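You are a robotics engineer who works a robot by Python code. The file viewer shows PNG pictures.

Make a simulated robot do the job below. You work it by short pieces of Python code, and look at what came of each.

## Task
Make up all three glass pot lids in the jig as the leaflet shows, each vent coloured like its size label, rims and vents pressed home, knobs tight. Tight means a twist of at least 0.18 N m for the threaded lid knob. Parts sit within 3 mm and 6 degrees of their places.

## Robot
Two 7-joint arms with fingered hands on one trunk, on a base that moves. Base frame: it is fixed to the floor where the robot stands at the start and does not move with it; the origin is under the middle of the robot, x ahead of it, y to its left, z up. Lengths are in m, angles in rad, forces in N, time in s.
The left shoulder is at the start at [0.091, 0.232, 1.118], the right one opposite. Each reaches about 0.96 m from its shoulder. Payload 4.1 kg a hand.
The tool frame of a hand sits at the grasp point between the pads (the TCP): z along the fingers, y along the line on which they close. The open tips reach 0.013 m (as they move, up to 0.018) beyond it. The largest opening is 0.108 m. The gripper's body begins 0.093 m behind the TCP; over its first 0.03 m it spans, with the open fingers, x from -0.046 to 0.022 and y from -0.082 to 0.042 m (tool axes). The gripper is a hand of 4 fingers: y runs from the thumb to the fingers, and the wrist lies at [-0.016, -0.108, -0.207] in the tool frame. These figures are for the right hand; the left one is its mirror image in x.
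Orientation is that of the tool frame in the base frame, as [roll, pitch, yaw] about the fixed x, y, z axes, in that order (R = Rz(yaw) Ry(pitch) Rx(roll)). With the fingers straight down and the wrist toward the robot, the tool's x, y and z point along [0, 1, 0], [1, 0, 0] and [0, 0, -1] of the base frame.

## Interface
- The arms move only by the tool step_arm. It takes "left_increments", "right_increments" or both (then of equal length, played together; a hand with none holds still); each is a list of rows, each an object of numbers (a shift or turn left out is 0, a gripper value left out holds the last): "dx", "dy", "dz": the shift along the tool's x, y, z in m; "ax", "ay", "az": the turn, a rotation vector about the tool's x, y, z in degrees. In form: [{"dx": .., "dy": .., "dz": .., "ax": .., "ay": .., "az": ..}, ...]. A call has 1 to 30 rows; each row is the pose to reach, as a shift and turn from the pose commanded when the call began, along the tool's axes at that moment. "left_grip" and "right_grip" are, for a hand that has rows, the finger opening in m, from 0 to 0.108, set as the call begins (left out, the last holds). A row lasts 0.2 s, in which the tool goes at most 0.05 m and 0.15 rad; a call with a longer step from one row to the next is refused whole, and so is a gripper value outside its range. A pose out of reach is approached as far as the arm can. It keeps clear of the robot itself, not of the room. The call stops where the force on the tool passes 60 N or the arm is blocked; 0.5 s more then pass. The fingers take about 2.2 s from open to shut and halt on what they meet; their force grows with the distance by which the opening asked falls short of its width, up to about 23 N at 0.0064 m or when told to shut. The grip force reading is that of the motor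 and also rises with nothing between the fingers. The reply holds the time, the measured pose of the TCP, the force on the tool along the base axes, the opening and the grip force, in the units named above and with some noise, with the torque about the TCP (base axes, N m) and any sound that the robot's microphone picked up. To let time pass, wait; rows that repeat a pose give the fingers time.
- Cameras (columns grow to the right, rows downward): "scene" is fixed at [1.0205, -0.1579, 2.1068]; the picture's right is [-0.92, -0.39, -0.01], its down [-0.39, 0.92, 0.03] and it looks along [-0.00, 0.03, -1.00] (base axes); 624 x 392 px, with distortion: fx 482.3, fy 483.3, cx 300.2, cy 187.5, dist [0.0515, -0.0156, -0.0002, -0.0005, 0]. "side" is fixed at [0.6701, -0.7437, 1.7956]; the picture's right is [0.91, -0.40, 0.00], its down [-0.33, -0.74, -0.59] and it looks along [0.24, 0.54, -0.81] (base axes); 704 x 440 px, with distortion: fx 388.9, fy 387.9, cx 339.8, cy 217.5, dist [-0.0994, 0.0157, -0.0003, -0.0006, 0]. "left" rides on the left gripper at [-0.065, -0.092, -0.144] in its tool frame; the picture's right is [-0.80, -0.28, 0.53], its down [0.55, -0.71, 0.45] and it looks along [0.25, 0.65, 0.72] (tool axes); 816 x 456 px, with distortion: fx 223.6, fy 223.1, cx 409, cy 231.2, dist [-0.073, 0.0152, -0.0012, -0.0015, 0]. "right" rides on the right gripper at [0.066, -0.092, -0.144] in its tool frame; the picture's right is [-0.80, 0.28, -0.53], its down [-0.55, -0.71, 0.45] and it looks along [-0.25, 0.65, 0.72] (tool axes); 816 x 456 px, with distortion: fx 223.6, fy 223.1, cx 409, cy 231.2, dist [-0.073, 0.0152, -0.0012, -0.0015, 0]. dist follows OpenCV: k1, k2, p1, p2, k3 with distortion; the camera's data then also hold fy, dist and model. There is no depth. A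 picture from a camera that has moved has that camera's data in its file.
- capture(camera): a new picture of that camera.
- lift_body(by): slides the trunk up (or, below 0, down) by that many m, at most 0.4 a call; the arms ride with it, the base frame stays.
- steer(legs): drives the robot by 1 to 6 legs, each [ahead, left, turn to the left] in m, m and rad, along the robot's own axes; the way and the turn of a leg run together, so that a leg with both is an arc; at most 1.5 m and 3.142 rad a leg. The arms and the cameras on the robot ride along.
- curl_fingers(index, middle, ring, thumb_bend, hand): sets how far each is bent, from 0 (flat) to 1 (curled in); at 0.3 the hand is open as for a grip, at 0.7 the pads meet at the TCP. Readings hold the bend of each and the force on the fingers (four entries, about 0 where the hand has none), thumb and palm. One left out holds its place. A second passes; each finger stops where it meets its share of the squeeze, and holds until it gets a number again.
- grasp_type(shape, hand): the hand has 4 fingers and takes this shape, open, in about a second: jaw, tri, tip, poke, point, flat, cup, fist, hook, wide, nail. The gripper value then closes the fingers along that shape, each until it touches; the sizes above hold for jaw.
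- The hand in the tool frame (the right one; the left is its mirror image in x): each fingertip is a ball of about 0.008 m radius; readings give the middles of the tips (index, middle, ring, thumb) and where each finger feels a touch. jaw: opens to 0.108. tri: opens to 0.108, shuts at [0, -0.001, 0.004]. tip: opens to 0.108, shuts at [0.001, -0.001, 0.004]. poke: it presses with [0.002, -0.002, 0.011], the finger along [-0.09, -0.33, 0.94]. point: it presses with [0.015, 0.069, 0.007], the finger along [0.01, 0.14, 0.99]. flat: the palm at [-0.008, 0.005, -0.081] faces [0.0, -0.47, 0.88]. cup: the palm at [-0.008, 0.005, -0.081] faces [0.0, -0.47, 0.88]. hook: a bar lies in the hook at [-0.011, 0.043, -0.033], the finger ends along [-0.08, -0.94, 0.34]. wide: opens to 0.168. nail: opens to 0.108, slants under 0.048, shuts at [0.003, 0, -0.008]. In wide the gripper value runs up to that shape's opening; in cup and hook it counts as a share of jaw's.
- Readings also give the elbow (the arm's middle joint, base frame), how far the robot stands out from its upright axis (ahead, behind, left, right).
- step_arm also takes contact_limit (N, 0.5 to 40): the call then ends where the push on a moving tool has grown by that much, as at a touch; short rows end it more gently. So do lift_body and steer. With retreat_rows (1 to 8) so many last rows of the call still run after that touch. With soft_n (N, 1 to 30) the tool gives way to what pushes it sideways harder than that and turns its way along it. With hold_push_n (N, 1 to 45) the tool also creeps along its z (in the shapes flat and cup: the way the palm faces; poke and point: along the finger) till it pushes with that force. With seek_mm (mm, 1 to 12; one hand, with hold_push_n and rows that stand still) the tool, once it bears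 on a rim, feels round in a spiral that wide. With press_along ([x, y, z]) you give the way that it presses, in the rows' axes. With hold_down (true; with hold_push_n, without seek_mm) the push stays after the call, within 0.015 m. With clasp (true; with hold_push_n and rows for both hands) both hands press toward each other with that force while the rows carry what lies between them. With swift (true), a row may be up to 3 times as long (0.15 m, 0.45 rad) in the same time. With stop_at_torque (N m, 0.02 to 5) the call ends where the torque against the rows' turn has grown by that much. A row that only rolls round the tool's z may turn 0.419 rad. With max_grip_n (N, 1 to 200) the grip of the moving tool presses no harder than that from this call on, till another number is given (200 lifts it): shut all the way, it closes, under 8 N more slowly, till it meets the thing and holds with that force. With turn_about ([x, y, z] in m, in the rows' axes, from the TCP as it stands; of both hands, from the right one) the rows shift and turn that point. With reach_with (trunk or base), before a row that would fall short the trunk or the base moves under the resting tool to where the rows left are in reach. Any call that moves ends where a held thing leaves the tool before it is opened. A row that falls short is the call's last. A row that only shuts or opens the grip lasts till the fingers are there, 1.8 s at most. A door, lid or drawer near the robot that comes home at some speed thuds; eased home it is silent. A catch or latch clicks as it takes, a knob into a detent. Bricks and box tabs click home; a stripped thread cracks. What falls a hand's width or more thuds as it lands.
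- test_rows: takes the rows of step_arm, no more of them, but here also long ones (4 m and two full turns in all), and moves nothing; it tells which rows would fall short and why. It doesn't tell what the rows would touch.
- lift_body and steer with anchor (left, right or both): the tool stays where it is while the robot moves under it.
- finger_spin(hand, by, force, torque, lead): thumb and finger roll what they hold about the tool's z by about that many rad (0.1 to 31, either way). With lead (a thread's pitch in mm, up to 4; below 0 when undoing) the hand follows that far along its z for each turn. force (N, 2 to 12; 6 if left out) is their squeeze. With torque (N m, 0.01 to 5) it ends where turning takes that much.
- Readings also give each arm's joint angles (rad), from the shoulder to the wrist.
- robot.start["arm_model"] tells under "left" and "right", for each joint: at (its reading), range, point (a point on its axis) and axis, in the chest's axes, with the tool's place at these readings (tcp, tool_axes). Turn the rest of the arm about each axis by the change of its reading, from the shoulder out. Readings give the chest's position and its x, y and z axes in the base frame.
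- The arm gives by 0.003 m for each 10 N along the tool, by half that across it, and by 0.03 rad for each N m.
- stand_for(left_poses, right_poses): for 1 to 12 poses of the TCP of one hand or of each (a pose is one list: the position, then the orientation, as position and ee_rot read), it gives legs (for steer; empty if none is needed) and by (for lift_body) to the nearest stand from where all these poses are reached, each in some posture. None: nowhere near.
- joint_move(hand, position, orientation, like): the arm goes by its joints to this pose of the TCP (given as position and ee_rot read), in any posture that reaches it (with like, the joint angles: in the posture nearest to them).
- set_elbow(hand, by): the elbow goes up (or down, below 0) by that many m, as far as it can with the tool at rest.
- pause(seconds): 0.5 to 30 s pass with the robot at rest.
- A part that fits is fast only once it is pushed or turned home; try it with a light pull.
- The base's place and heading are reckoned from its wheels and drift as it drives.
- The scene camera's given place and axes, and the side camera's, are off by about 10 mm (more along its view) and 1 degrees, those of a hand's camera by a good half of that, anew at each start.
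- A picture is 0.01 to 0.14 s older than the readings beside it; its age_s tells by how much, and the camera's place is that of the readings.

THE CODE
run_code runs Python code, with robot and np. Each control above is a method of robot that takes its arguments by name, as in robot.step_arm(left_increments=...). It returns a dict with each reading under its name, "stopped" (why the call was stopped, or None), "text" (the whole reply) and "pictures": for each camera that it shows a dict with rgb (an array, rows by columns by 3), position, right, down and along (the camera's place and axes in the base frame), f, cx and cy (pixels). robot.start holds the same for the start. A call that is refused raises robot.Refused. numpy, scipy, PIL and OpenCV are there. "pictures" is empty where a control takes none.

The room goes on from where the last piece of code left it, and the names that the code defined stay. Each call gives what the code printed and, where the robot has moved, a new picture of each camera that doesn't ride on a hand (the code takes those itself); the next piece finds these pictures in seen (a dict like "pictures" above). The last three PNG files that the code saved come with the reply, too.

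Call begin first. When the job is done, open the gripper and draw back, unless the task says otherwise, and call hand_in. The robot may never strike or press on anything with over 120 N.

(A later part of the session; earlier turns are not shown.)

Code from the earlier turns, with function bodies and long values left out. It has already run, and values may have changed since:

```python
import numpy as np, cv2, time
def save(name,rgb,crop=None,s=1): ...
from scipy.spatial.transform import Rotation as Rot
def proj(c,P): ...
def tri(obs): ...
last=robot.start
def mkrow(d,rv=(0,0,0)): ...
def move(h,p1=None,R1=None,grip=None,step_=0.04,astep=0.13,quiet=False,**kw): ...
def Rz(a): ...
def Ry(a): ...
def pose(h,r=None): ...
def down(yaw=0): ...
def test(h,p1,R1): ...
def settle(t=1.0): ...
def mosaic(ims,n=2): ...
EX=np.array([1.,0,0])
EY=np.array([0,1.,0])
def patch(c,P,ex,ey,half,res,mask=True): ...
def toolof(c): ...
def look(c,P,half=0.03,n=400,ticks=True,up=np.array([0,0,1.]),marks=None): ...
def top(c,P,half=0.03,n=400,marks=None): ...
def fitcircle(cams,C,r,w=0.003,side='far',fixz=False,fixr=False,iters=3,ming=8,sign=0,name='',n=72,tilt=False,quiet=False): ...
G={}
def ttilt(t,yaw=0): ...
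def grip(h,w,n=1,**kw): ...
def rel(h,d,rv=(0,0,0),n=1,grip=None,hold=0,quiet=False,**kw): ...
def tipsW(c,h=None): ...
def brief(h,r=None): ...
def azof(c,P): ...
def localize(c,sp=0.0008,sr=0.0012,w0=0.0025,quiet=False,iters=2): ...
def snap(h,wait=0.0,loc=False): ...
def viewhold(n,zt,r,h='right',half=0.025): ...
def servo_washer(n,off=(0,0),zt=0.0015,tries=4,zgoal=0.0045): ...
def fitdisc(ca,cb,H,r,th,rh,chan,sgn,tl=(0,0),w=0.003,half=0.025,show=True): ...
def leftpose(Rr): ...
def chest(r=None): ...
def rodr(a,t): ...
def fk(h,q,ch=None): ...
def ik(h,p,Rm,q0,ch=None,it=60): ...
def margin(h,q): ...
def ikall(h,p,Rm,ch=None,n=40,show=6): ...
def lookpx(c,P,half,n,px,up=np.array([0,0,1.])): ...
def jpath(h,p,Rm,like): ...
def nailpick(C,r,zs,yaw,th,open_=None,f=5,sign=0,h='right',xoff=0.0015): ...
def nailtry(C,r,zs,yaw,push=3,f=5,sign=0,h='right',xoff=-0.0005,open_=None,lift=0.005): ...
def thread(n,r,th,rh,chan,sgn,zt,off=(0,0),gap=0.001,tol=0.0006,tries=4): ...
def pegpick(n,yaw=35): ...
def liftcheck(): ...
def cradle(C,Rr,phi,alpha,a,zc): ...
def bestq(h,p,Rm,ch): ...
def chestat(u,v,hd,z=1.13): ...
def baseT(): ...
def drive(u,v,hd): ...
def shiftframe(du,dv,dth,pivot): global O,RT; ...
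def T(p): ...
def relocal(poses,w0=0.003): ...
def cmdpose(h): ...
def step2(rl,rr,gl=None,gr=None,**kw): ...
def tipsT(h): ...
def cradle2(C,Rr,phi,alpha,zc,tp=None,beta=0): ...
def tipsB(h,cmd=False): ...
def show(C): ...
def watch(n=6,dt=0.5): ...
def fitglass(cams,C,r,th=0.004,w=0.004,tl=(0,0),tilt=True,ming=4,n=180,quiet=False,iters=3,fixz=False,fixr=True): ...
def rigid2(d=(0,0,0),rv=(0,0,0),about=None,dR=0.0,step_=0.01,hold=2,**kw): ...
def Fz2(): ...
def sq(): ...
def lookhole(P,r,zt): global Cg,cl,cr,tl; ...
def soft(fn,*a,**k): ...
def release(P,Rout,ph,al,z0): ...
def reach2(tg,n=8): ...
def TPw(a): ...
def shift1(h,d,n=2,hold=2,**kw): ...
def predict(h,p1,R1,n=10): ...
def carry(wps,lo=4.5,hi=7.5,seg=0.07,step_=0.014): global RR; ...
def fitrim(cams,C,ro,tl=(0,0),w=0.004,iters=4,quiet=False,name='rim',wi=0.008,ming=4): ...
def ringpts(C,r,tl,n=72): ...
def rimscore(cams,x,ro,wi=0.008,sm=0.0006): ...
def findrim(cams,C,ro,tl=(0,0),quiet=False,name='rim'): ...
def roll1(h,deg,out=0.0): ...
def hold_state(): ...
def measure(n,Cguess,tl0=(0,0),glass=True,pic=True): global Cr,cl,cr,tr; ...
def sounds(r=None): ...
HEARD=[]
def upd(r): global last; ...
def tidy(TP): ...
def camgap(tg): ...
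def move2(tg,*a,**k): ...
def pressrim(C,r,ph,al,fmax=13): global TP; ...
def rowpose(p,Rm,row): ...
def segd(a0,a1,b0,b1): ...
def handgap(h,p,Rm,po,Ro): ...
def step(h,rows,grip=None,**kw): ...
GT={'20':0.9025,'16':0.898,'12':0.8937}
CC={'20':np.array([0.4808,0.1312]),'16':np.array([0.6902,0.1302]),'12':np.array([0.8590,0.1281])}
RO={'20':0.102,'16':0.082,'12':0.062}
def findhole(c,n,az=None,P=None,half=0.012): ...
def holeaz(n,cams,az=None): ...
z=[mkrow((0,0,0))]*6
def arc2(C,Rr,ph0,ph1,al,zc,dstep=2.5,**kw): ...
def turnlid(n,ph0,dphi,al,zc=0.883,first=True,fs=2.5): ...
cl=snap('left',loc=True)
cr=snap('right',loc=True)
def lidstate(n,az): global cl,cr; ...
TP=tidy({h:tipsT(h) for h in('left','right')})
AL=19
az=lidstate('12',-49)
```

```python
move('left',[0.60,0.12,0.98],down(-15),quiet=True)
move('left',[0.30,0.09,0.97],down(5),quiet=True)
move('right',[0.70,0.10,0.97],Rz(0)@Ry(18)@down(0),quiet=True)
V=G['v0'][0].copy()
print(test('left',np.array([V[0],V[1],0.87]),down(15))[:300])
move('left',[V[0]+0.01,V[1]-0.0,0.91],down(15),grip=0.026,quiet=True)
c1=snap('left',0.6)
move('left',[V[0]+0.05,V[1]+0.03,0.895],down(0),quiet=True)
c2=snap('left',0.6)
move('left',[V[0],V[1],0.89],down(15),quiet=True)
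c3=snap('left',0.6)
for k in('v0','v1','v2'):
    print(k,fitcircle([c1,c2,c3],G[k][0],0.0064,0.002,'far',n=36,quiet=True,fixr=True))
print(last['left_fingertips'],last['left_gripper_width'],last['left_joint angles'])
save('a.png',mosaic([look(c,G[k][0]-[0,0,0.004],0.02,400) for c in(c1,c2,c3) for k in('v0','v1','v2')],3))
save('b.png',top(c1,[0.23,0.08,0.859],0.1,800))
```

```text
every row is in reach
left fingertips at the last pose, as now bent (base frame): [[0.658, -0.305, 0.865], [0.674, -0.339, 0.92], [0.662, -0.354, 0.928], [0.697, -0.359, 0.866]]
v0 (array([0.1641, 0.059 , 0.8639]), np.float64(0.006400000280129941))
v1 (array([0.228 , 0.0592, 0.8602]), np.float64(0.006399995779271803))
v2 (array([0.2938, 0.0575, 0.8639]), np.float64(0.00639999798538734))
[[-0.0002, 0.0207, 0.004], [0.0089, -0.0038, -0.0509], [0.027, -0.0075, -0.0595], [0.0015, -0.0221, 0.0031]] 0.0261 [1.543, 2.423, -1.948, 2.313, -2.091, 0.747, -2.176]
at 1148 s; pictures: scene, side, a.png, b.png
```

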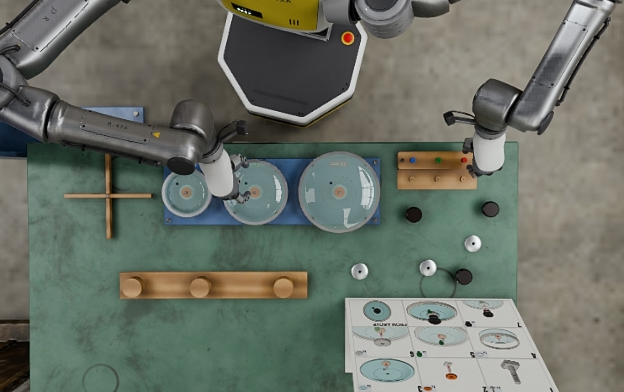

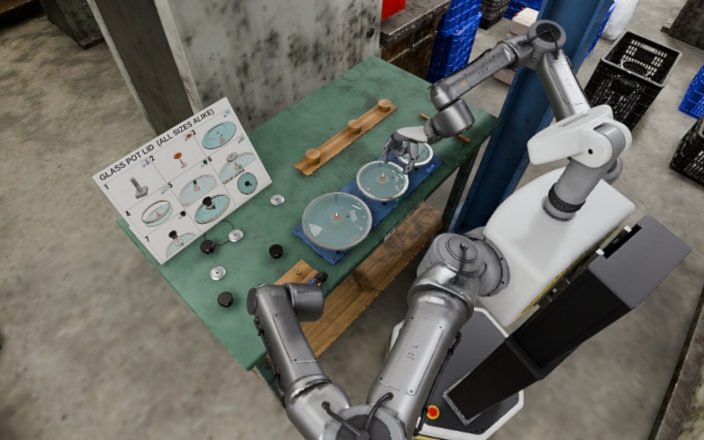

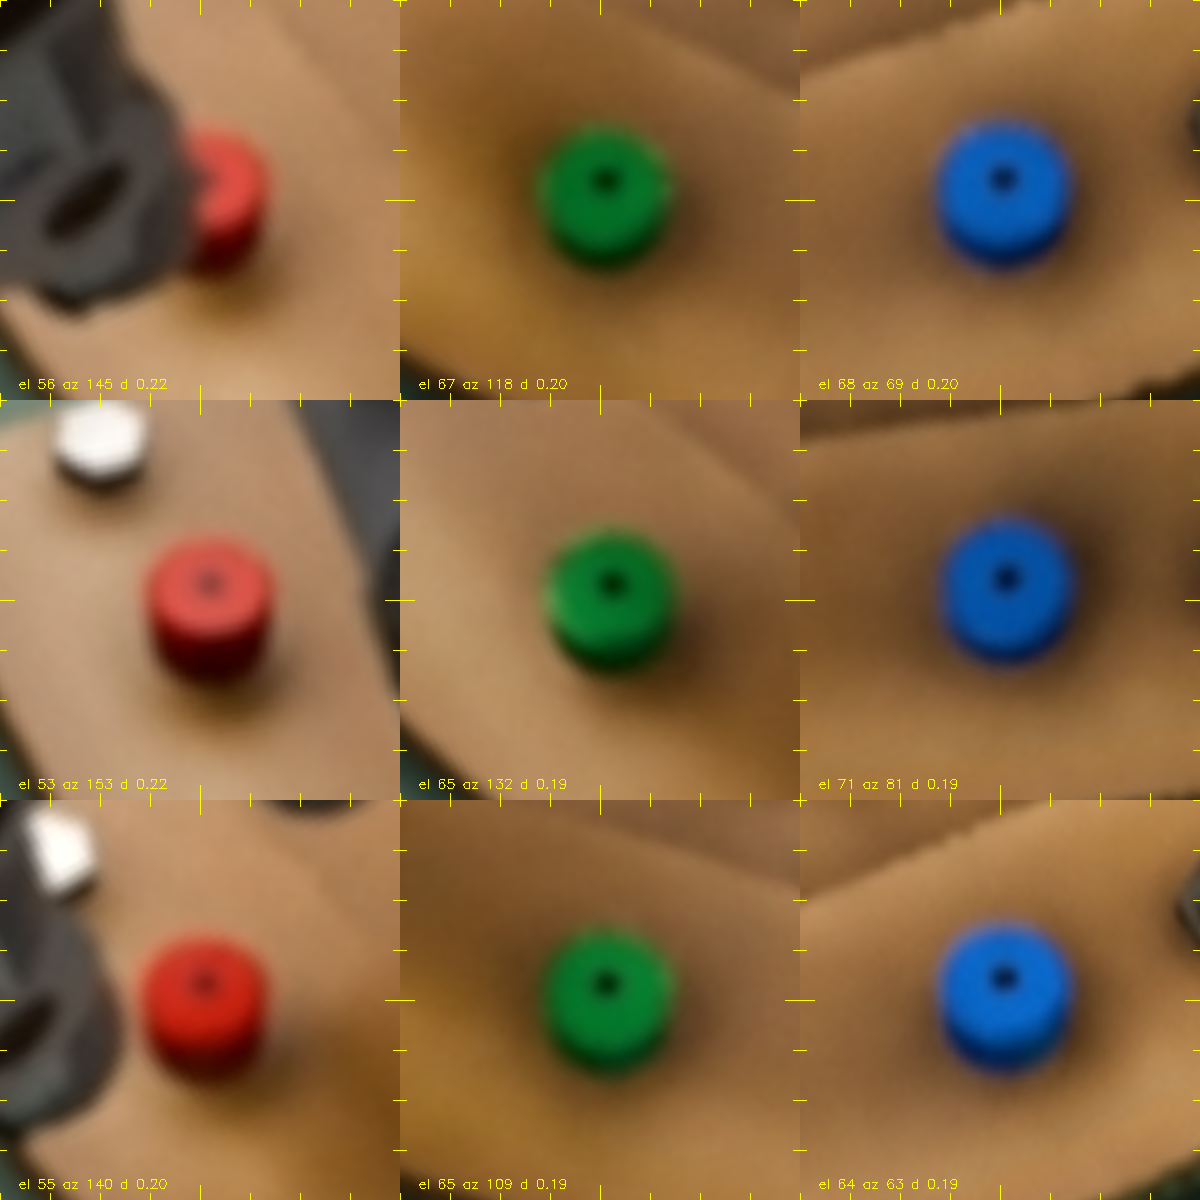

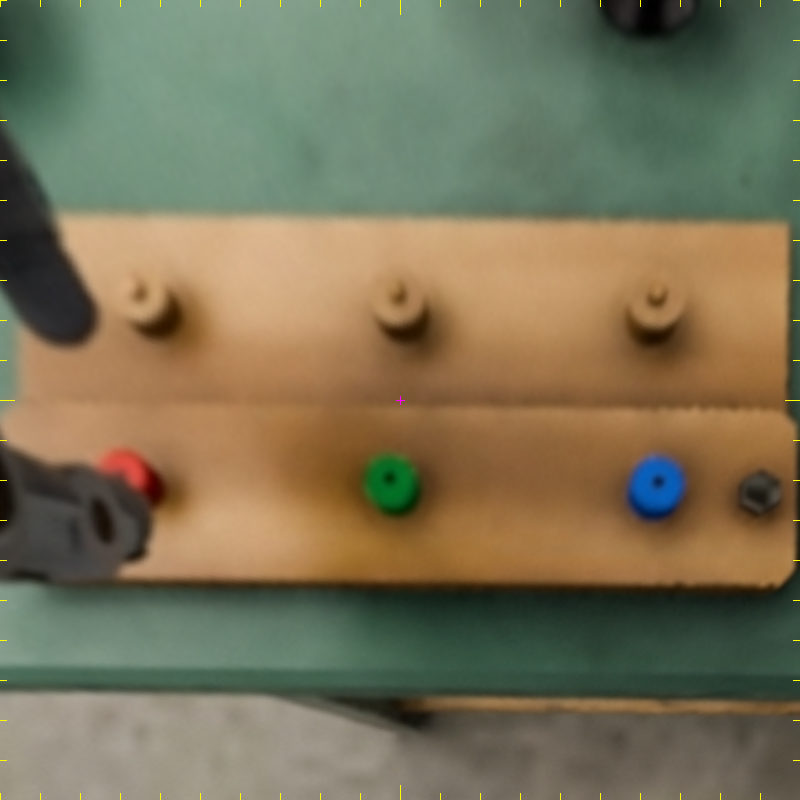

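```python
VCH={'v0':0,'v1':1,'v2':2}
def finddot(c,P,ch,half=0.008,rad=0.003):
    P=np.array(P,float); res=0.0001
    im,m=patch(c,P,EX,EY,half,res); L=im[...,ch].astype(float); N=L.shape[0]
    D=cv2.GaussianBlur(L,(0,0),6)-cv2.GaussianBlur(L,(0,0),14)
    yy,xx=np.mgrid[:N,:N]; cen=np.hypot(xx-half/res,yy-half/res)<rad/res
    k=np.unravel_index(np.argmin(np.where(cen,D,1e9)),L.shape)
    w=np.clip(-D-0.5*(-D[k]),0,None)*(np.hypot(xx-k[1],yy-k[0])<16)
    return P+np.array([(xx*w).sum()/w.sum()*res-half,half-(yy*w).sum()/w.sum()*res,0]),D[k]
for k in('v0','v1','v2'):
    obs=[(c,proj(c,finddot(c,G[k][0],VCH[k])[0])) for c in((c2,c3) if k=='v0' else (c1,c2,c3))]
    print(k,tri(obs),[finddot(c,[*G[k][0][:2],0.867],VCH[k])[0] for c in(c2,c3)])
def pinchmid(h):
    ti,tt=tipsT(h); return (ti+tt)/2
def ventcenter(k,zt,tt=(0.0004,-0.0005)):
    c=snap('left',0.6); P,s=finddot(c,VP[k],VCH[k]); p,Rm=toolof(c)
    d=P-(p+Rm@np.array([tt[0],tt[1],0])); d[2]=zt-p[2]; print('dot',P,round(s,1),'offset',(d*1000).round(1)); return d,c
VP={k:np.array([*G[k][0][:2],0.867]) for k in VCH}
d,c=ventcenter('v0',0.876)
rel('left',d,n=4,contact_limit=3,quiet=True)
for i in range(4):
    d,c=ventcenter('v0',0.875)
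    if np.linalg.norm(d[:2])<0.0008: break
    rel('left',d*[0.7,0.7,0.5],hold=1,quiet=True,contact_limit=3)
step('left',[mkrow((0,0,0))]*8,hold_push_n=4);brief('left');print(last['left_finger forces'],last['left_touch'],last['left_fingertips'])
d,c=ventcenter('v0',0.87)
save('a.png',look(c,VP['v0'],0.03,700,marks=tipsW(c)[[0,3]]))
```

```text
v0 (array([0.1633, 0.0594, 0.8636]), [0.0001, 0.0001]) [array([0.1655, 0.0583, 0.867 ]), array([0.1652, 0.0578, 0.867 ])]
v1 (array([0.2285, 0.0587, 0.8637]), [0.0002, 0.0001, 0.0003]) [array([0.2295, 0.0576, 0.867 ]), array([0.2293, 0.057 , 0.867 ])]
v2 (array([0.2937, 0.0574, 0.8647]), [0.0001, 0.0002, 0.0002]) [array([0.2936, 0.0568, 0.867 ]), array([0.2933, 0.0562, 0.867 ])]
dot [0.1651 0.0577 0.867 ] -20.1 offset [  0.9   1.7 -13.5]
dot [0.1647 0.0586 0.867 ] -16.1 offset [-0.9  1.7 -2.4]
dot [0.1652 0.058  0.867 ] -16.7 offset [-0.2  1.6 -1.1]
dot [0.165  0.0587 0.867 ] -16.3 offset [ 0.6  0.3 -0.6]
left t 1154.9 p [0.165  0.0584 0.872 ] ori [ 0.61  0.06 14.43] F [-0.3 -0.2  4. ] T [0.11 0.02 0.01] w 0.0236 gf 0.0 stop  stops so far: 1, the hardest at 73 N
[4.7, 0.1, 0.0, 0.1, 0.0, 0.0] [[-0.0009, 0.0221, 0.0131], None, None, None] [[0.0001, 0.0205, 0.0054], [0.0089, -0.0038, -0.0509], [0.027, -0.0075, -0.0595], [0.0015, -0.0221, 0.0031]]
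dot [0.1648 0.0598 0.867 ] -16.9 offset [ 0.2  0.7 -2.8]
at 1156 s; pictures: scene, side, a.png
```

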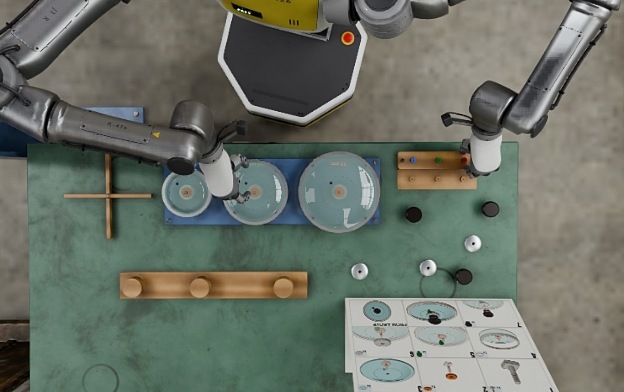

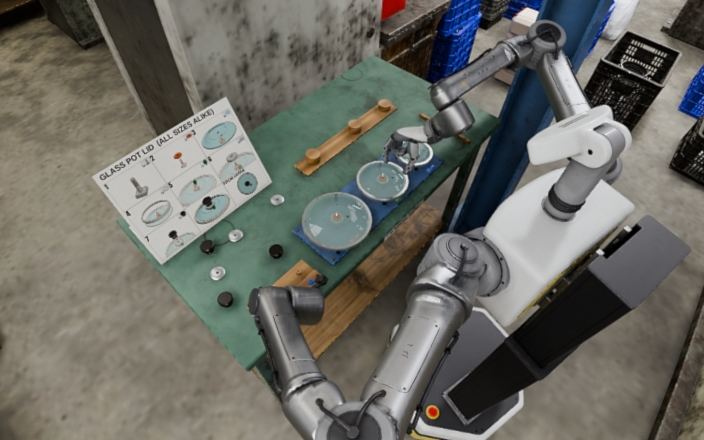

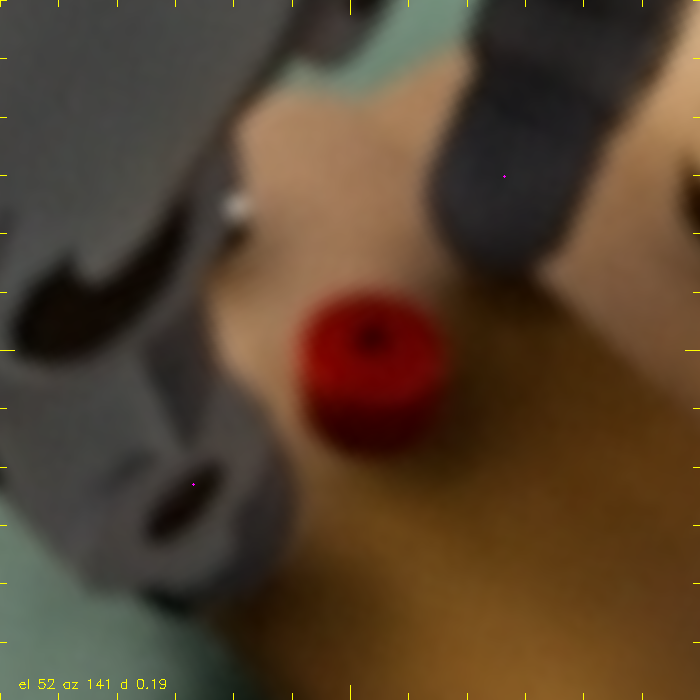

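```python
p,Rm=pose('left')
move('left',[0.1651,0.0583,0.8735],ttilt(3,15),quiet=True,step_=0.002,astep=0.02)
for i in range(3):
    d,c=ventcenter('v0',0.873)
    if np.linalg.norm(d[:2])<0.0009: break
    rel('left',d*[0.7,0.7,0.5],hold=1,quiet=True,contact_limit=3)
step('left',[mkrow((0,0,0))]*6,hold_push_n=4);brief('left');print(last['left_finger forces'],last['left_touch'])
r_=step('left',[mkrow((0,0,0))]*8,0.0,hold_push_n=4,max_grip_n=5);brief('left');print(last['left_finger forces'],last['left_touch'],last['left_fingertips'])
c0=snap('left')
rel('left',[0,0,0.004],n=2,quiet=True)
for i in range(4):
    r_=settle(1.0);print(r_['left_gripper_width'],r_['left_finger forces'],r_.get('left_touch'),r_['stopped'])
c=snap('left')
save('a.png',mosaic([look(q,VP['v0'],0.025,600,marks=tipsW(q)[[0,3]]) for q in(c0,c)]))
```

```text
dot [0.1652 0.0594 0.867 ] -14.5 offset [0.7 2.9 1.6]
dot [0.1648 0.0581 0.867 ] -15.6 offset [-0.6  1.4  0.4]
dot [0.165  0.0586 0.867 ] -15.5 offset [ 1.3 -0.2  0.6]
left t 1162.0 p [0.1666 0.0587 0.8716] ori [ 2.38 -0.11 15.18] F [ 0.5 -0.6  4.1] T [-0.12 -0.05 -0.01] w 0.0261 gf 0.1 stop  stops so far: 1, the hardest at 73 N
[0.1, 0.0, 0.0, 0.0, 4.9, 0.1] [None, None, None, [-0.0002, -0.0218, 0.0111]]
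left t 1164.1 p [0.1645 0.0593 0.872 ] ori [ 2.38 -0.11 15.18] F [ 0.2 -2.   4.1] T [-0.04 -0.01 -0.02] w 0.0107 gf 5.1 stop  stops so far: 1, the hardest at 73 N
[4.8, 0.1, 0.1, 0.0, 5.6, 0.0] [[-0.0015, 0.0013, 0.0043], None, None, [0.0007, -0.0179, 0.0083]] [[-0.0019, 0.006, 0.0035], [0.0095, -0.0039, -0.06], [0.0275, -0.0055, -0.0684], [0.0002, -0.0211, 0.0031]]
0.0096 [1.9, 0.0, 0.1, 0.0, 2.2, 0.1] [[0.0002, 0.0024, 0.0076], None, None, [0.0013, -0.0129, 0.0047]] None
0.0096 [2.0, 0.0, 0.0, 0.1, 2.2, 0.0] [[0.0, 0.0007, 0.0066], None, None, [0.0014, -0.0128, 0.005]] None
0.0096 [2.0, 0.1, 0.1, 0.1, 2.2, 0.0] [[-0.0001, 0.0023, 0.0065], None, None, [0.001, -0.0129, 0.0042]] None
0.0096 [2.0, 0.0, 0.0, 0.0, 2.2, 0.1] [[0.0001, 0.0021, 0.0074], None, None, [0.0009, -0.0124, 0.005]] None
at 1169 s; pictures: scene, side, a.png
```

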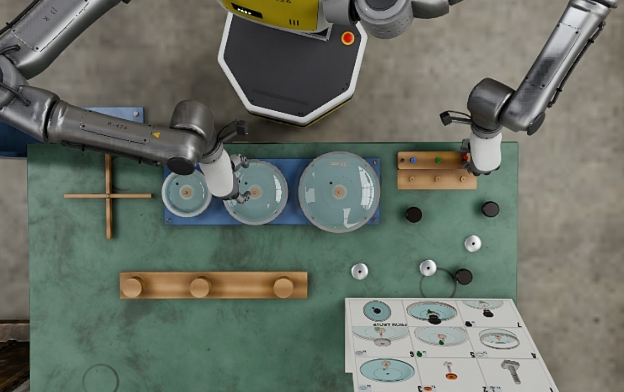

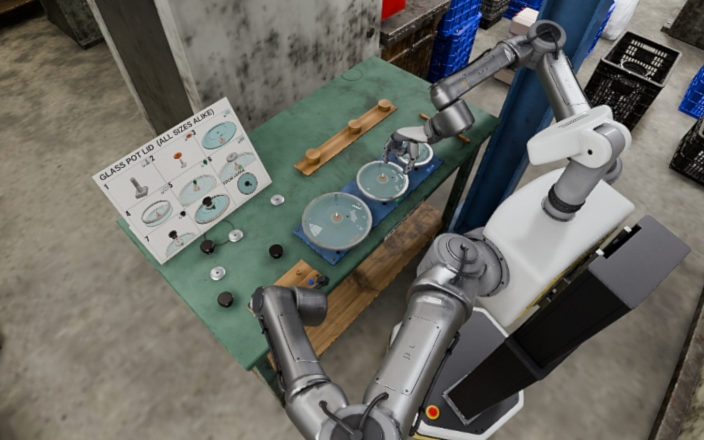

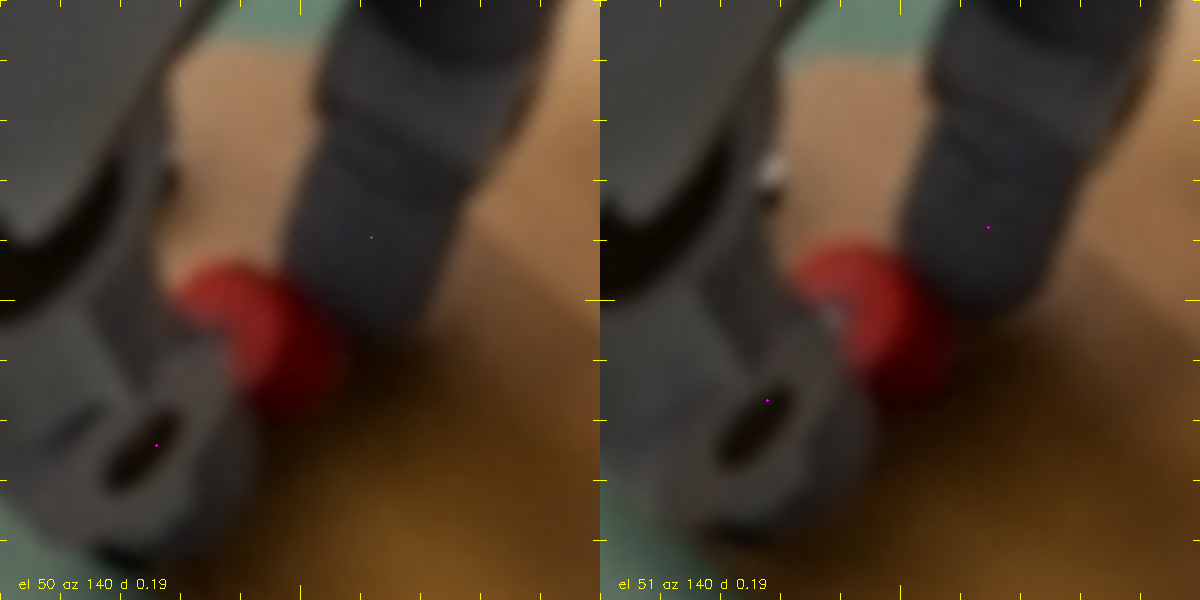

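```python
ey=pose('left')[1][:,1]*[1,1,0]
soft(rel,'left',ey*0.0015+[0,0,-0.0025],n=3,contact_limit=1.5,quiet=True); brief('left'); print(last['left_finger forces'],last['left_touch'])
c0=snap('left',0.5)
step('left',[mkrow((0,0,0))]*6,0.024); c1=snap('left',0.8)
save('a.png',mosaic([look(q,VP['v0'],0.025,600,marks=tipsW(q)[[0,3]]) for q in(c0,c1)]))
print(last['left_fingertips'])
```

```text
left t 1170.2 p [0.1638 0.0604 0.875 ] ori [ 2.5  -0.06 15.23] F [0.2 0.3 1. ] T [-0.03  0.02  0.03] w 0.0097 gf 2.8 stop stopped in row 3 (left hand): the force on the tool changed by as much as was asked; the commanded pose now li stops so far: 1, the hardest at 73 N
left t 1170.2 p [0.1638 0.0604 0.875 ] ori [ 2.5  -0.06 15.23] F [0.2 0.3 1. ] T [-0.03  0.02  0.03] w 0.0097 gf 2.8 stop stopped in row 3 (left hand): the force on the tool changed by as much as was asked; the commanded pose now li stops so far: 1, the hardest at 73 N
[1.8, 0.0, 0.0, 0.0, 3.1, 0.0] [[-0.0005, 0.0009, 0.0068], None, None, [0.0, -0.0167, 0.0082]]
[[0.0005, 0.0198, 0.0045], [0.0089, -0.0044, -0.0506], [0.0266, -0.008, -0.06], [0.0006, -0.0221, 0.0034]]
at 1174 s; pictures: scene, side, a.png
```

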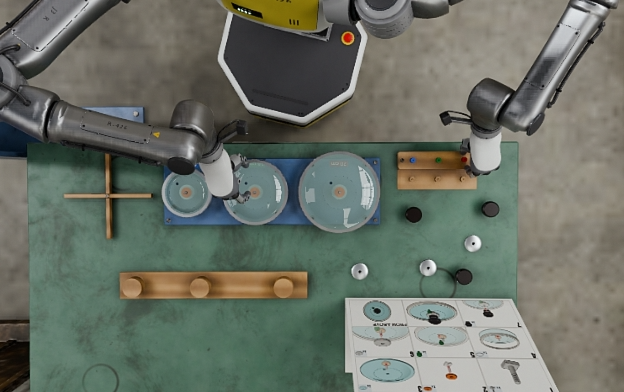

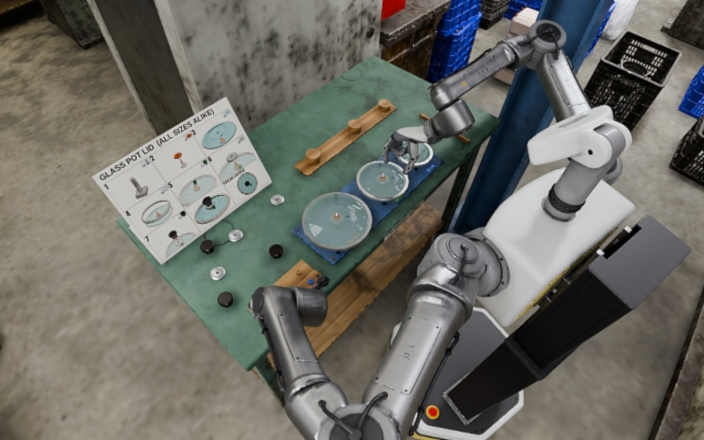

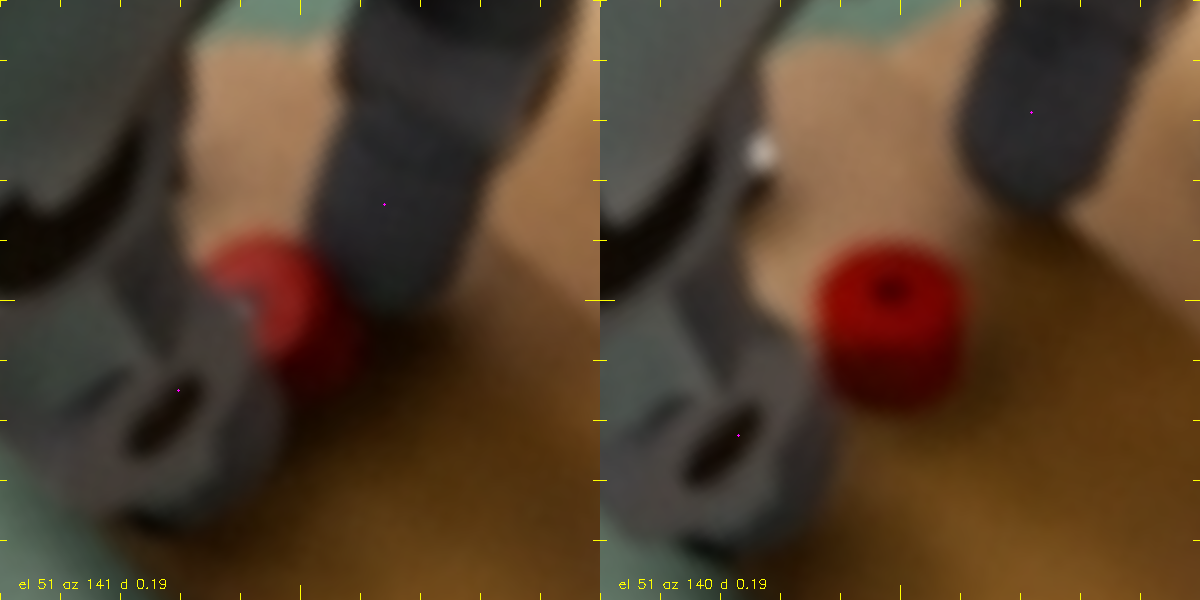

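```python
def vent_pick(k,yaw,tilt=1.2,f=5,first=True):
    V=VP[k]
    if first: move('left',[V[0],V[1],0.8765],ttilt(tilt,yaw),quiet=True,step_=0.004,astep=0.05,contact_limit=3)
    for i in range(3):
        d,c=ventcenter(k,0.876)
        if np.linalg.norm(d[:2])<0.0012: break
        rel('left',d*[0.7,0.7,0.5],hold=1,quiet=True,contact_limit=3)
    grip('left',0.0185,4)
    for i in range(4):
        d,c=ventcenter(k,0.8735,tt=pinchmid('left')[:2]*[0,1]+[0.0003,0])
        if np.linalg.norm(d[:2])<0.0008 and i>0: break
        rel('left',d*[0.6,0.6,0.7],hold=1,quiet=True,contact_limit=3)
    step('left',[mkrow((0,0,0))]*8,hold_push_n=1.2);brief('left');print(last['left_finger forces'],last['left_touch'],tipsT('left'))
    d,c0=ventcenter(k,0.8735)
    return c0
def vent_close(k,f=5):
    step('left',[mkrow((0,0,0))]*6,0.0,max_grip_n=f);brief('left');print(last['left_finger forces'],last['left_touch'],tipsT('left'))
    c1=snap('left')
    rel('left',[0,0,0.0035],n=2,quiet=True)
    for i in range(3):
        r_=settle(1.0);print(r_['left_gripper_width'],r_['left_finger forces'],r_.get('left_touch'),r_['stopped'])
    c2=snap('left')
    return c1,c2
c0=vent_pick('v0',15)
c1,c2=vent_close('v0')
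save('a.png',mosaic([look(q,VP['v0'],0.025,500,marks=tipsW(q)[[0,3]]) for q in(c0,c1,c2)],3))
```

```text
dot [0.1645 0.0575 0.867 ] -16.6 offset [-0.1 -0.9  0.2]
dot [0.1643 0.0585 0.867 ] -15.4 offset [-0.8  1.  -2.3]
dot [0.1641 0.059  0.867 ] -16.1 offset [-0.4 -0.1 -1.2]
left t 1180.5 p [0.1662 0.0603 0.8744] ori [ 1.47  0.06 15.06] F [0.2 0.9 0.4] T [-0.02 -0.03  0.01] w 0.0174 gf 0.1 stop  stops so far: 1, the hardest at 73 N
[0.0, 0.0, 0.0, 0.0, 1.0, 0.1] [None, None, None, [-0.0032, -0.0212, 0.0132]] (array([-0.0002,  0.017 ,  0.0049]), array([ 0.0008, -0.0178,  0.0034]))
dot [0.165  0.0594 0.867 ] -15.9 offset [-0.7  0.1 -0.7]
left t 1183.1 p [0.166  0.0602 0.8747] ori [ 1.47  0.06 15.06] F [ 0.5 -0.1  2.5] T [ 0.02 -0.01 -0.02] w 0.0052 gf 4.6 stop  stops so far: 1, the hardest at 73 N
[5.6, 0.1, 0.1, 0.0, 5.2, 0.0] [[-0.0004, 0.0046, 0.0067], None, None, [0.0005, -0.0074, 0.0065]] (array([-0.001 ,  0.0098,  0.0049]), array([-0.0002, -0.0132,  0.0034]))
0.0041 [4.2, 0.0, 0.1, 0.0, 4.2, 0.0] [[-0.0005, 0.0054, 0.0065], None, None, [-0.0004, -0.0076, 0.0073]] None
0.0049 [4.3, 0.0, 0.0, 0.1, 4.4, 0.0] [[-0.0007, 0.0049, 0.007], None, None, [0.0002, -0.0069, 0.0062]] None
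0.0041 [4.1, 0.0, 0.1, 0.0, 4.2, 0.1] [[0.0003, 0.0043, 0.007], None, None, [-0.0001, -0.0067, 0.0069]] None
at 1187 s; pictures: scene, side, a.png
```

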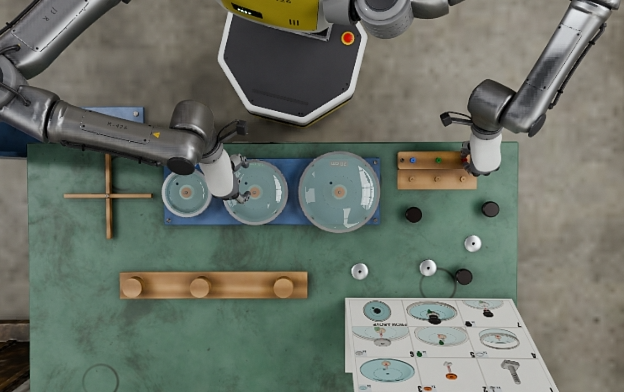

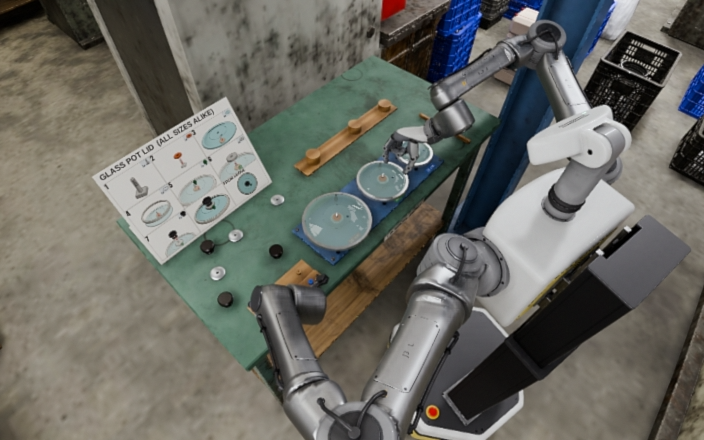

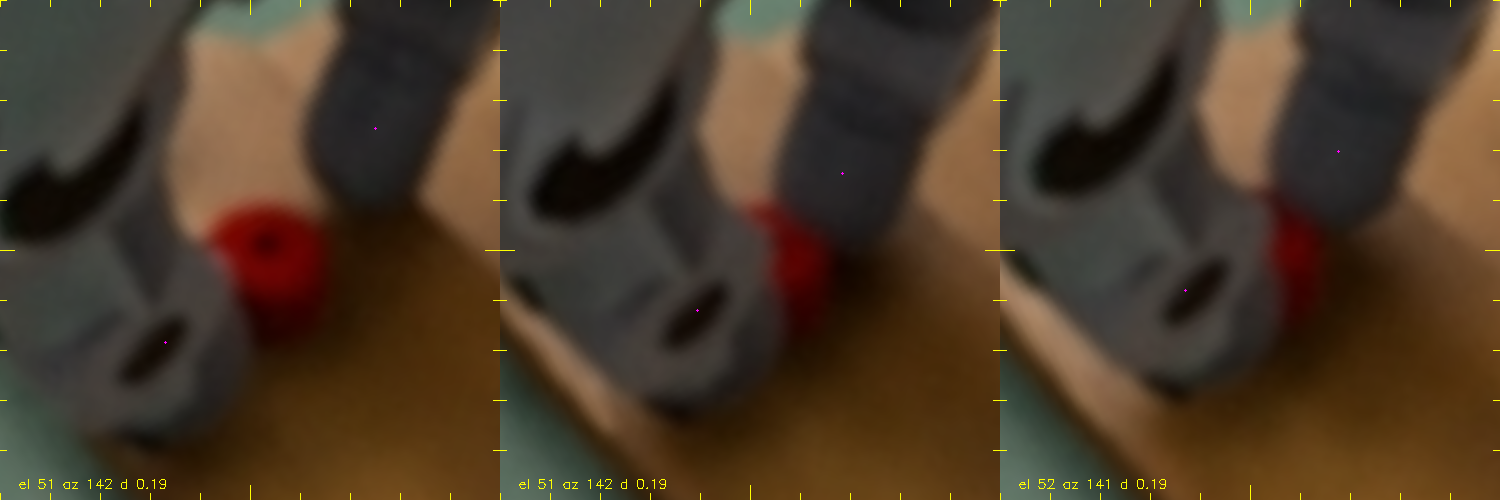

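```python
soft(rel,'left',[0,0,-0.003],n=3,contact_limit=1.5,quiet=True)
grip('left',0.0135,5); settle(0.5); print(last['left_gripper_width'],tipsT('left'),last['left_finger forces'])
d,c=ventcenter('v0',0.8735,tt=pinchmid('left')[:2]*[0,1]+[0.0,0])
if np.linalg.norm(d[:2])>0.001: rel('left',d*[0.6,0.6,0],hold=1,quiet=True,contact_limit=3)
step('left',[mkrow((0,0,0))]*8,hold_push_n=6);brief('left');print(last['left_finger forces'],last['left_touch'],tipsT('left'))
c0=snap('left')
save('a.png',mosaic([look(q,VP['v0'],0.025,500,marks=tipsW(q)[[0,3]]) for q in(c,c0)],2))
```

```text
left t 1188.4 p [0.1645 0.0596 0.8744] ori [ 1.47  0.06 15.06] F [-0.2 -0.3  0.9] T [0.02 0.   0.02] w 0.004 gf 4.9 stop stopped in row 3 (left hand): the force on the tool changed by as much as was asked; the commanded pose now li stops so far: 1, the hardest at 73 N
0.0162 (array([-0.0007,  0.0144,  0.0047]), array([-0.0006, -0.0159,  0.0022])) [0.0, 0.1, 0.0, 0.0, 0.0, 0.1]
dot [0.1631 0.0578 0.867 ] -13.1 offset [-0.5 -0.4 -1.2]
left t 1193.3 p [0.1643 0.0599 0.8731] ori [ 1.35  0.   15.  ] F [-0.4 -1.5  7.6] T [-0.1  -0.06  0.02] w 0.0136 gf 0.1 stop  stops so far: 1, the hardest at 73 N
[0.0, 0.0, 0.0, 0.0, 6.7, 0.1] [None, None, None, [-0.0049, -0.0196, 0.013]] (array([-0.0007,  0.0144,  0.0047]), array([-0.0001, -0.0145,  0.0039]))
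at 1193 s; pictures: scene, side, a.png
```

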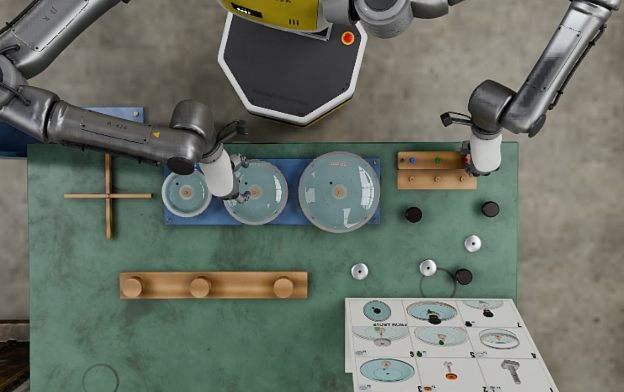

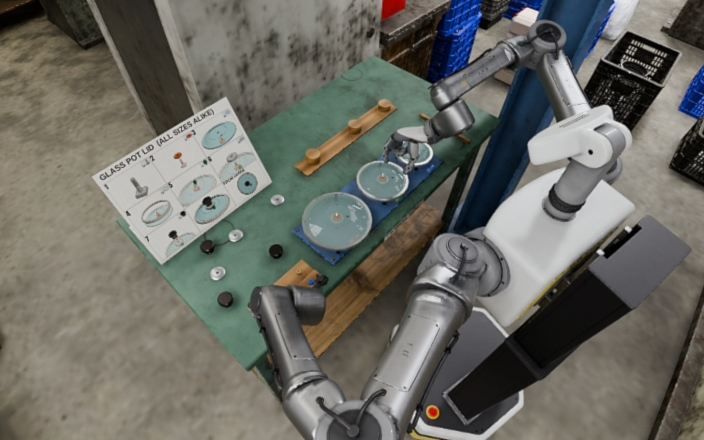

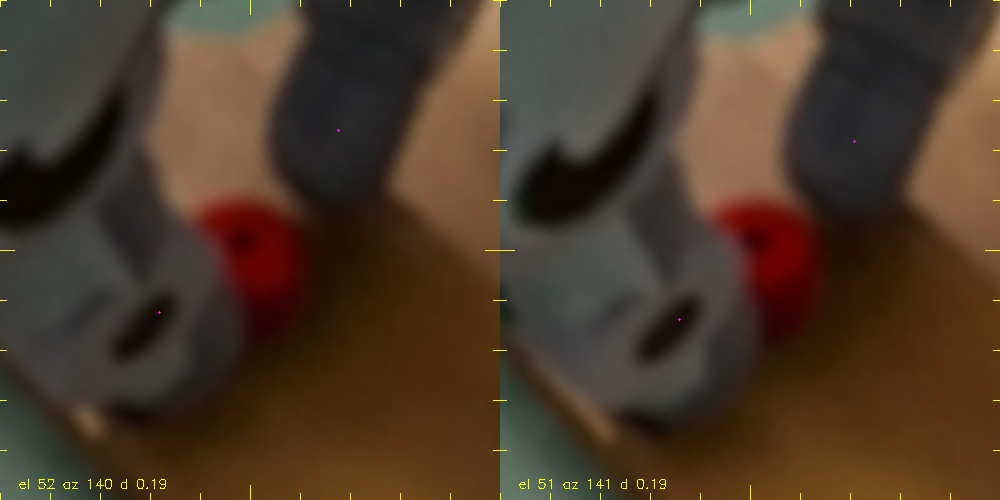

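```python
p,Rm=cmdpose('left'); ex=Rz(15)@EX
Q=Rot.from_rotvec(ex*np.radians(-3.0)).as_matrix(); piv=p+Rm@np.array([0,-0.0196,0.013])
pn=piv+Q@(p-piv)
rel('left',pn-p+[0,-0.0003,0.001],ex*-3.0,n=3,hold=1,quiet=True)
step('left',[mkrow((0,0,0))]*8,hold_push_n=6);brief('left');print(last['left_finger forces'],last['left_touch'],tipsT('left'))
d,c0=ventcenter('v0',0.8735,tt=pinchmid('left')[:2]*[0,1])
step('left',[mkrow((0,0,0))]*6,0.0,max_grip_n=7);brief('left');print(last['left_finger forces'],last['left_touch'],tipsT('left'))
c1=snap('left')
rel('left',[0,0,0.005],n=3,quiet=True)
for i in range(3):
    r_=settle(1.0);print(r_['left_gripper_width'],r_['left_finger forces'],r_.get('left_touch'),r_['stopped'])
c2=snap('left'); brief('left')
save('a.png',mosaic([look(q,VP['v0'],0.025,500,marks=tipsW(q)[[0,3]]) for q in(c0,c1,c2)],3))
```

```text
left t 1196.5 p [0.1648 0.0601 0.8735] ori [-1.24 -0.06 14.89] F [-0.1 -1.9  9.3] T [0.14 0.   0.02] w 0.0114 gf 0.1 stop  stops so far: 1, the hardest at 73 N
[10.0, 0.0, 0.0, 0.1, 0.0, 0.0] [[-0.0037, 0.0147, 0.0132], None, None, None] (array([-0.0007,  0.0136,  0.0035]), array([ 0.    , -0.0158,  0.0027]))
dot [0.1645 0.0596 0.867 ] -15.6 offset [-0.2 -0.1  0.2]
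left t 1199.0 p [0.1646 0.0605 0.8735] ori [-1.24 -0.06 14.89] F [-0.8  1.1  7.4] T [0.11 0.01 0.01] w 0.0067 gf 7.2 stop  stops so far: 1, the hardest at 73 N
[11.1, 0.0, 0.0, 0.0, 7.1, 0.0] [[-0.0027, 0.0099, 0.0089], None, None, [-0.0013, -0.0057, 0.0042]] (array([-0.0016,  0.0111,  0.0035]), array([ 0.0007, -0.0118,  0.0028]))
0.0083 [5.3, 0.1, 0.0, 0.0, 6.1, 0.0] [[-0.0012, 0.006, 0.0072], None, None, [-0.0019, -0.006, 0.0042]] None
0.0083 [5.2, 0.0, 0.1, 0.0, 6.2, 0.0] [[-0.001, 0.0062, 0.0061], None, None, [-0.0012, -0.0062, 0.0036]] None
0.0083 [5.3, 0.0, 0.0, 0.0, 6.3, 0.0] [[-0.0013, 0.0071, 0.0065], None, None, [-0.0008, -0.0058, 0.005]] None
left t 1203.1 p [0.1634 0.061  0.8762] ori [-1.52  0.06 14.83] F [ 0.1 -0.6  0.9] T [ 0.03 -0.    0.01] w 0.0083 gf 6.8 stop  stops so far: 1, the hardest at 73 N
at 1203 s; pictures: scene, side, a.png
```

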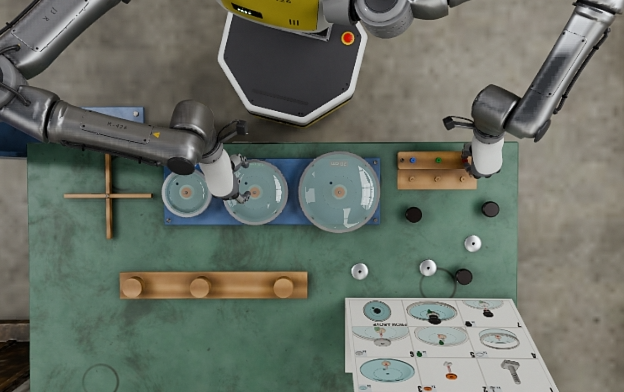

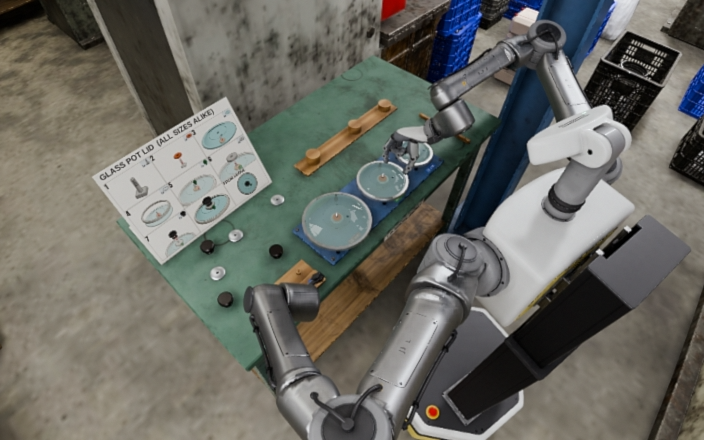

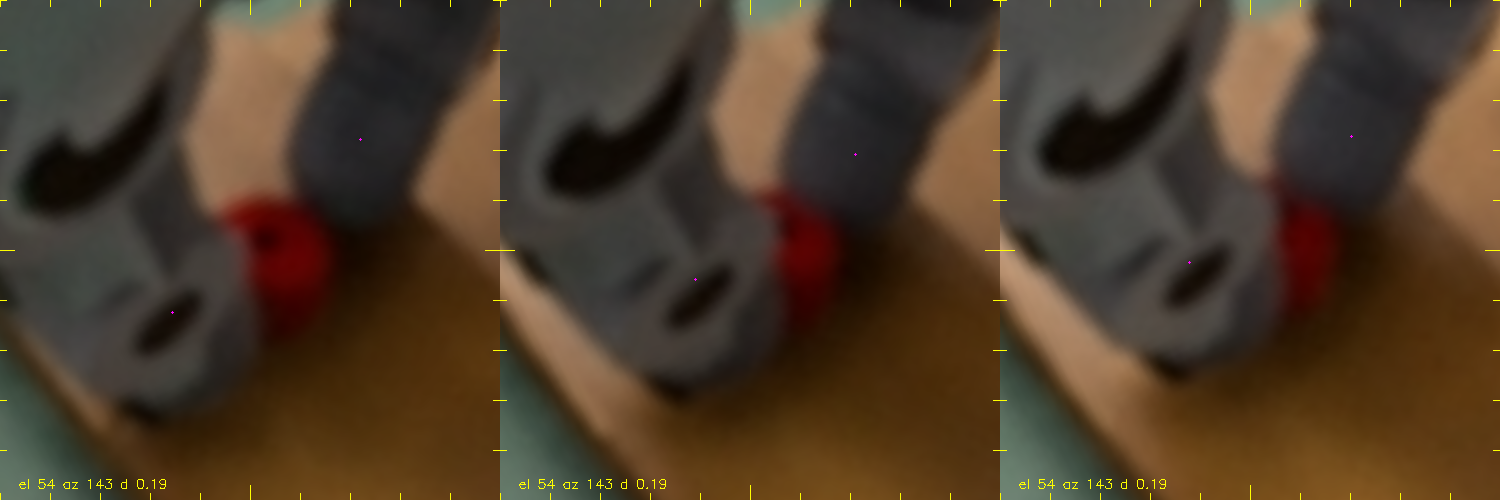

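```python
def held(h='left'): print(last[h+'_gripper_width'],last[h+'_finger forces'],last.get(h+'_touch'))
rel('left',[0,0,0.012],n=5,quiet=True); held()
rel('left',[0,0,0.055],n=5,quiet=True); held()
H20=np.array([0.5010,0.1098,GT['20']])
move('left',[H20[0],H20[1]-0.005,0.945],ttilt(-1.5,-15),quiet=True,step_=0.03); held()
move('left',[H20[0],H20[1],0.932],ttilt(-1.5,-15),quiet=True,step_=0.01); held()
print(handgap('right',np.array([0.66,0.12,0.915]),Rz(10)@Ry(25)@down(0),*pose('left')))
move('right',[0.68,0.14,0.945],Rz(10)@Ry(25)@down(0),quiet=True)
cl=snap('left',0.5,loc=True);cr=snap('right',loc=True)
Vc=toolof(cl)[0]+toolof(cl)[1]@np.array([-0.001,0,0.006])
save('a.png',mosaic([look(c,Vc-[0,0,0.008],0.03,600) for c in(cl,cr)]))
```

```text
0.0066 [5.3, 0.1, 0.0, 0.1, 3.7, 0.1] [[0.0005, 0.0073, 0.0103], None, None, [-0.0005, -0.0023, 0.0051]]
0.0066 [5.3, 0.0, 0.0, 0.0, 3.8, 0.0] [[0.0008, 0.0059, 0.0095], None, None, [-0.0015, -0.0019, 0.0053]]
left t 1207.5 p [0.2847 0.0751 0.943 ] ori [-1.75 -0.34  4.35] F [-0.8 -0.8  0.5] T [ 0.05 -0.02 -0.02] w 0.0001 gf 3.6 stop stopped in row 6 (left hand): the held thing left the tool; the commanded pose is now the measured one stops so far: 1, the hardest at 73 N
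Traceback (most recent call last):
  File "code182", line 5, in <module>
    move('left',[H20[0],H20[1]-0.005,0.945],ttilt(-1.5,-15),quiet=True,step_=0.03); held()
    ~~~~^^^^^^^^^^^^^^^^^^^^^^^^^^^^^^^^^^^^^^^^^^^^^^^^^^^^^^^^^^^^^^^^^^^^^^^^^^
  File "code4", line 33, in move
    r=step(h,rows,grip,**kw)
  File "code167", line 20, in step
    return _step(h,rows,grip,**kw)
  File "code47", line 10, in step
    brief(h); raise Short(r['stopped'])
              ^^^^^^^^^^^^^^^^^^^^^^^^^
Short: stopped in row 6 (left hand): the held thing left the tool; the commanded pose is now the measured one
at 1208 s; pictures: scene, side
```

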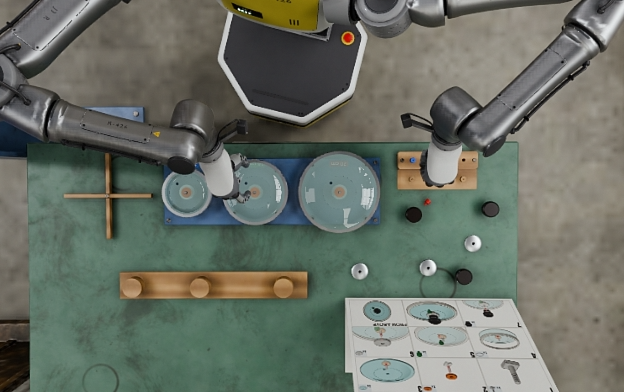

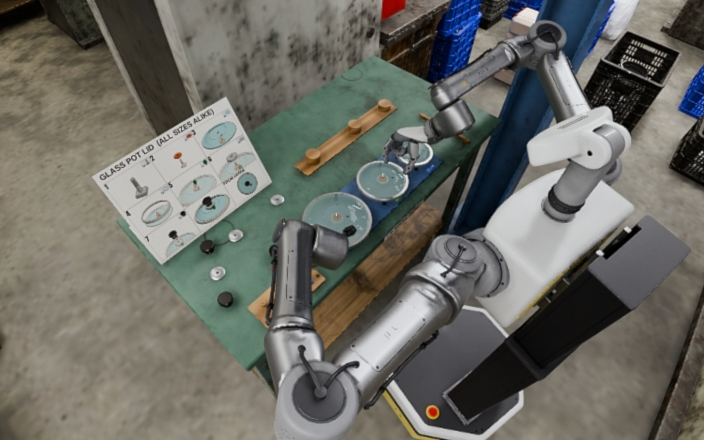

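```python
print(HEARD[-2:])
grip('left',0.03,4)
move('left',[0.235,0.185,0.93],down(0),quiet=True)
c1=snap('left',0.6)
save('a.png',top(c1,[0.255,0.16,0.855],0.08,800))
save('b.png',seen['scene']['rgb'],crop=(380,140,520,260),s=6)
```

```text
[(952.4, 'heard: snap'), (1011.0, 'heard: snap')]
at 1211 s; pictures: scene, side, a.png, b.png
```

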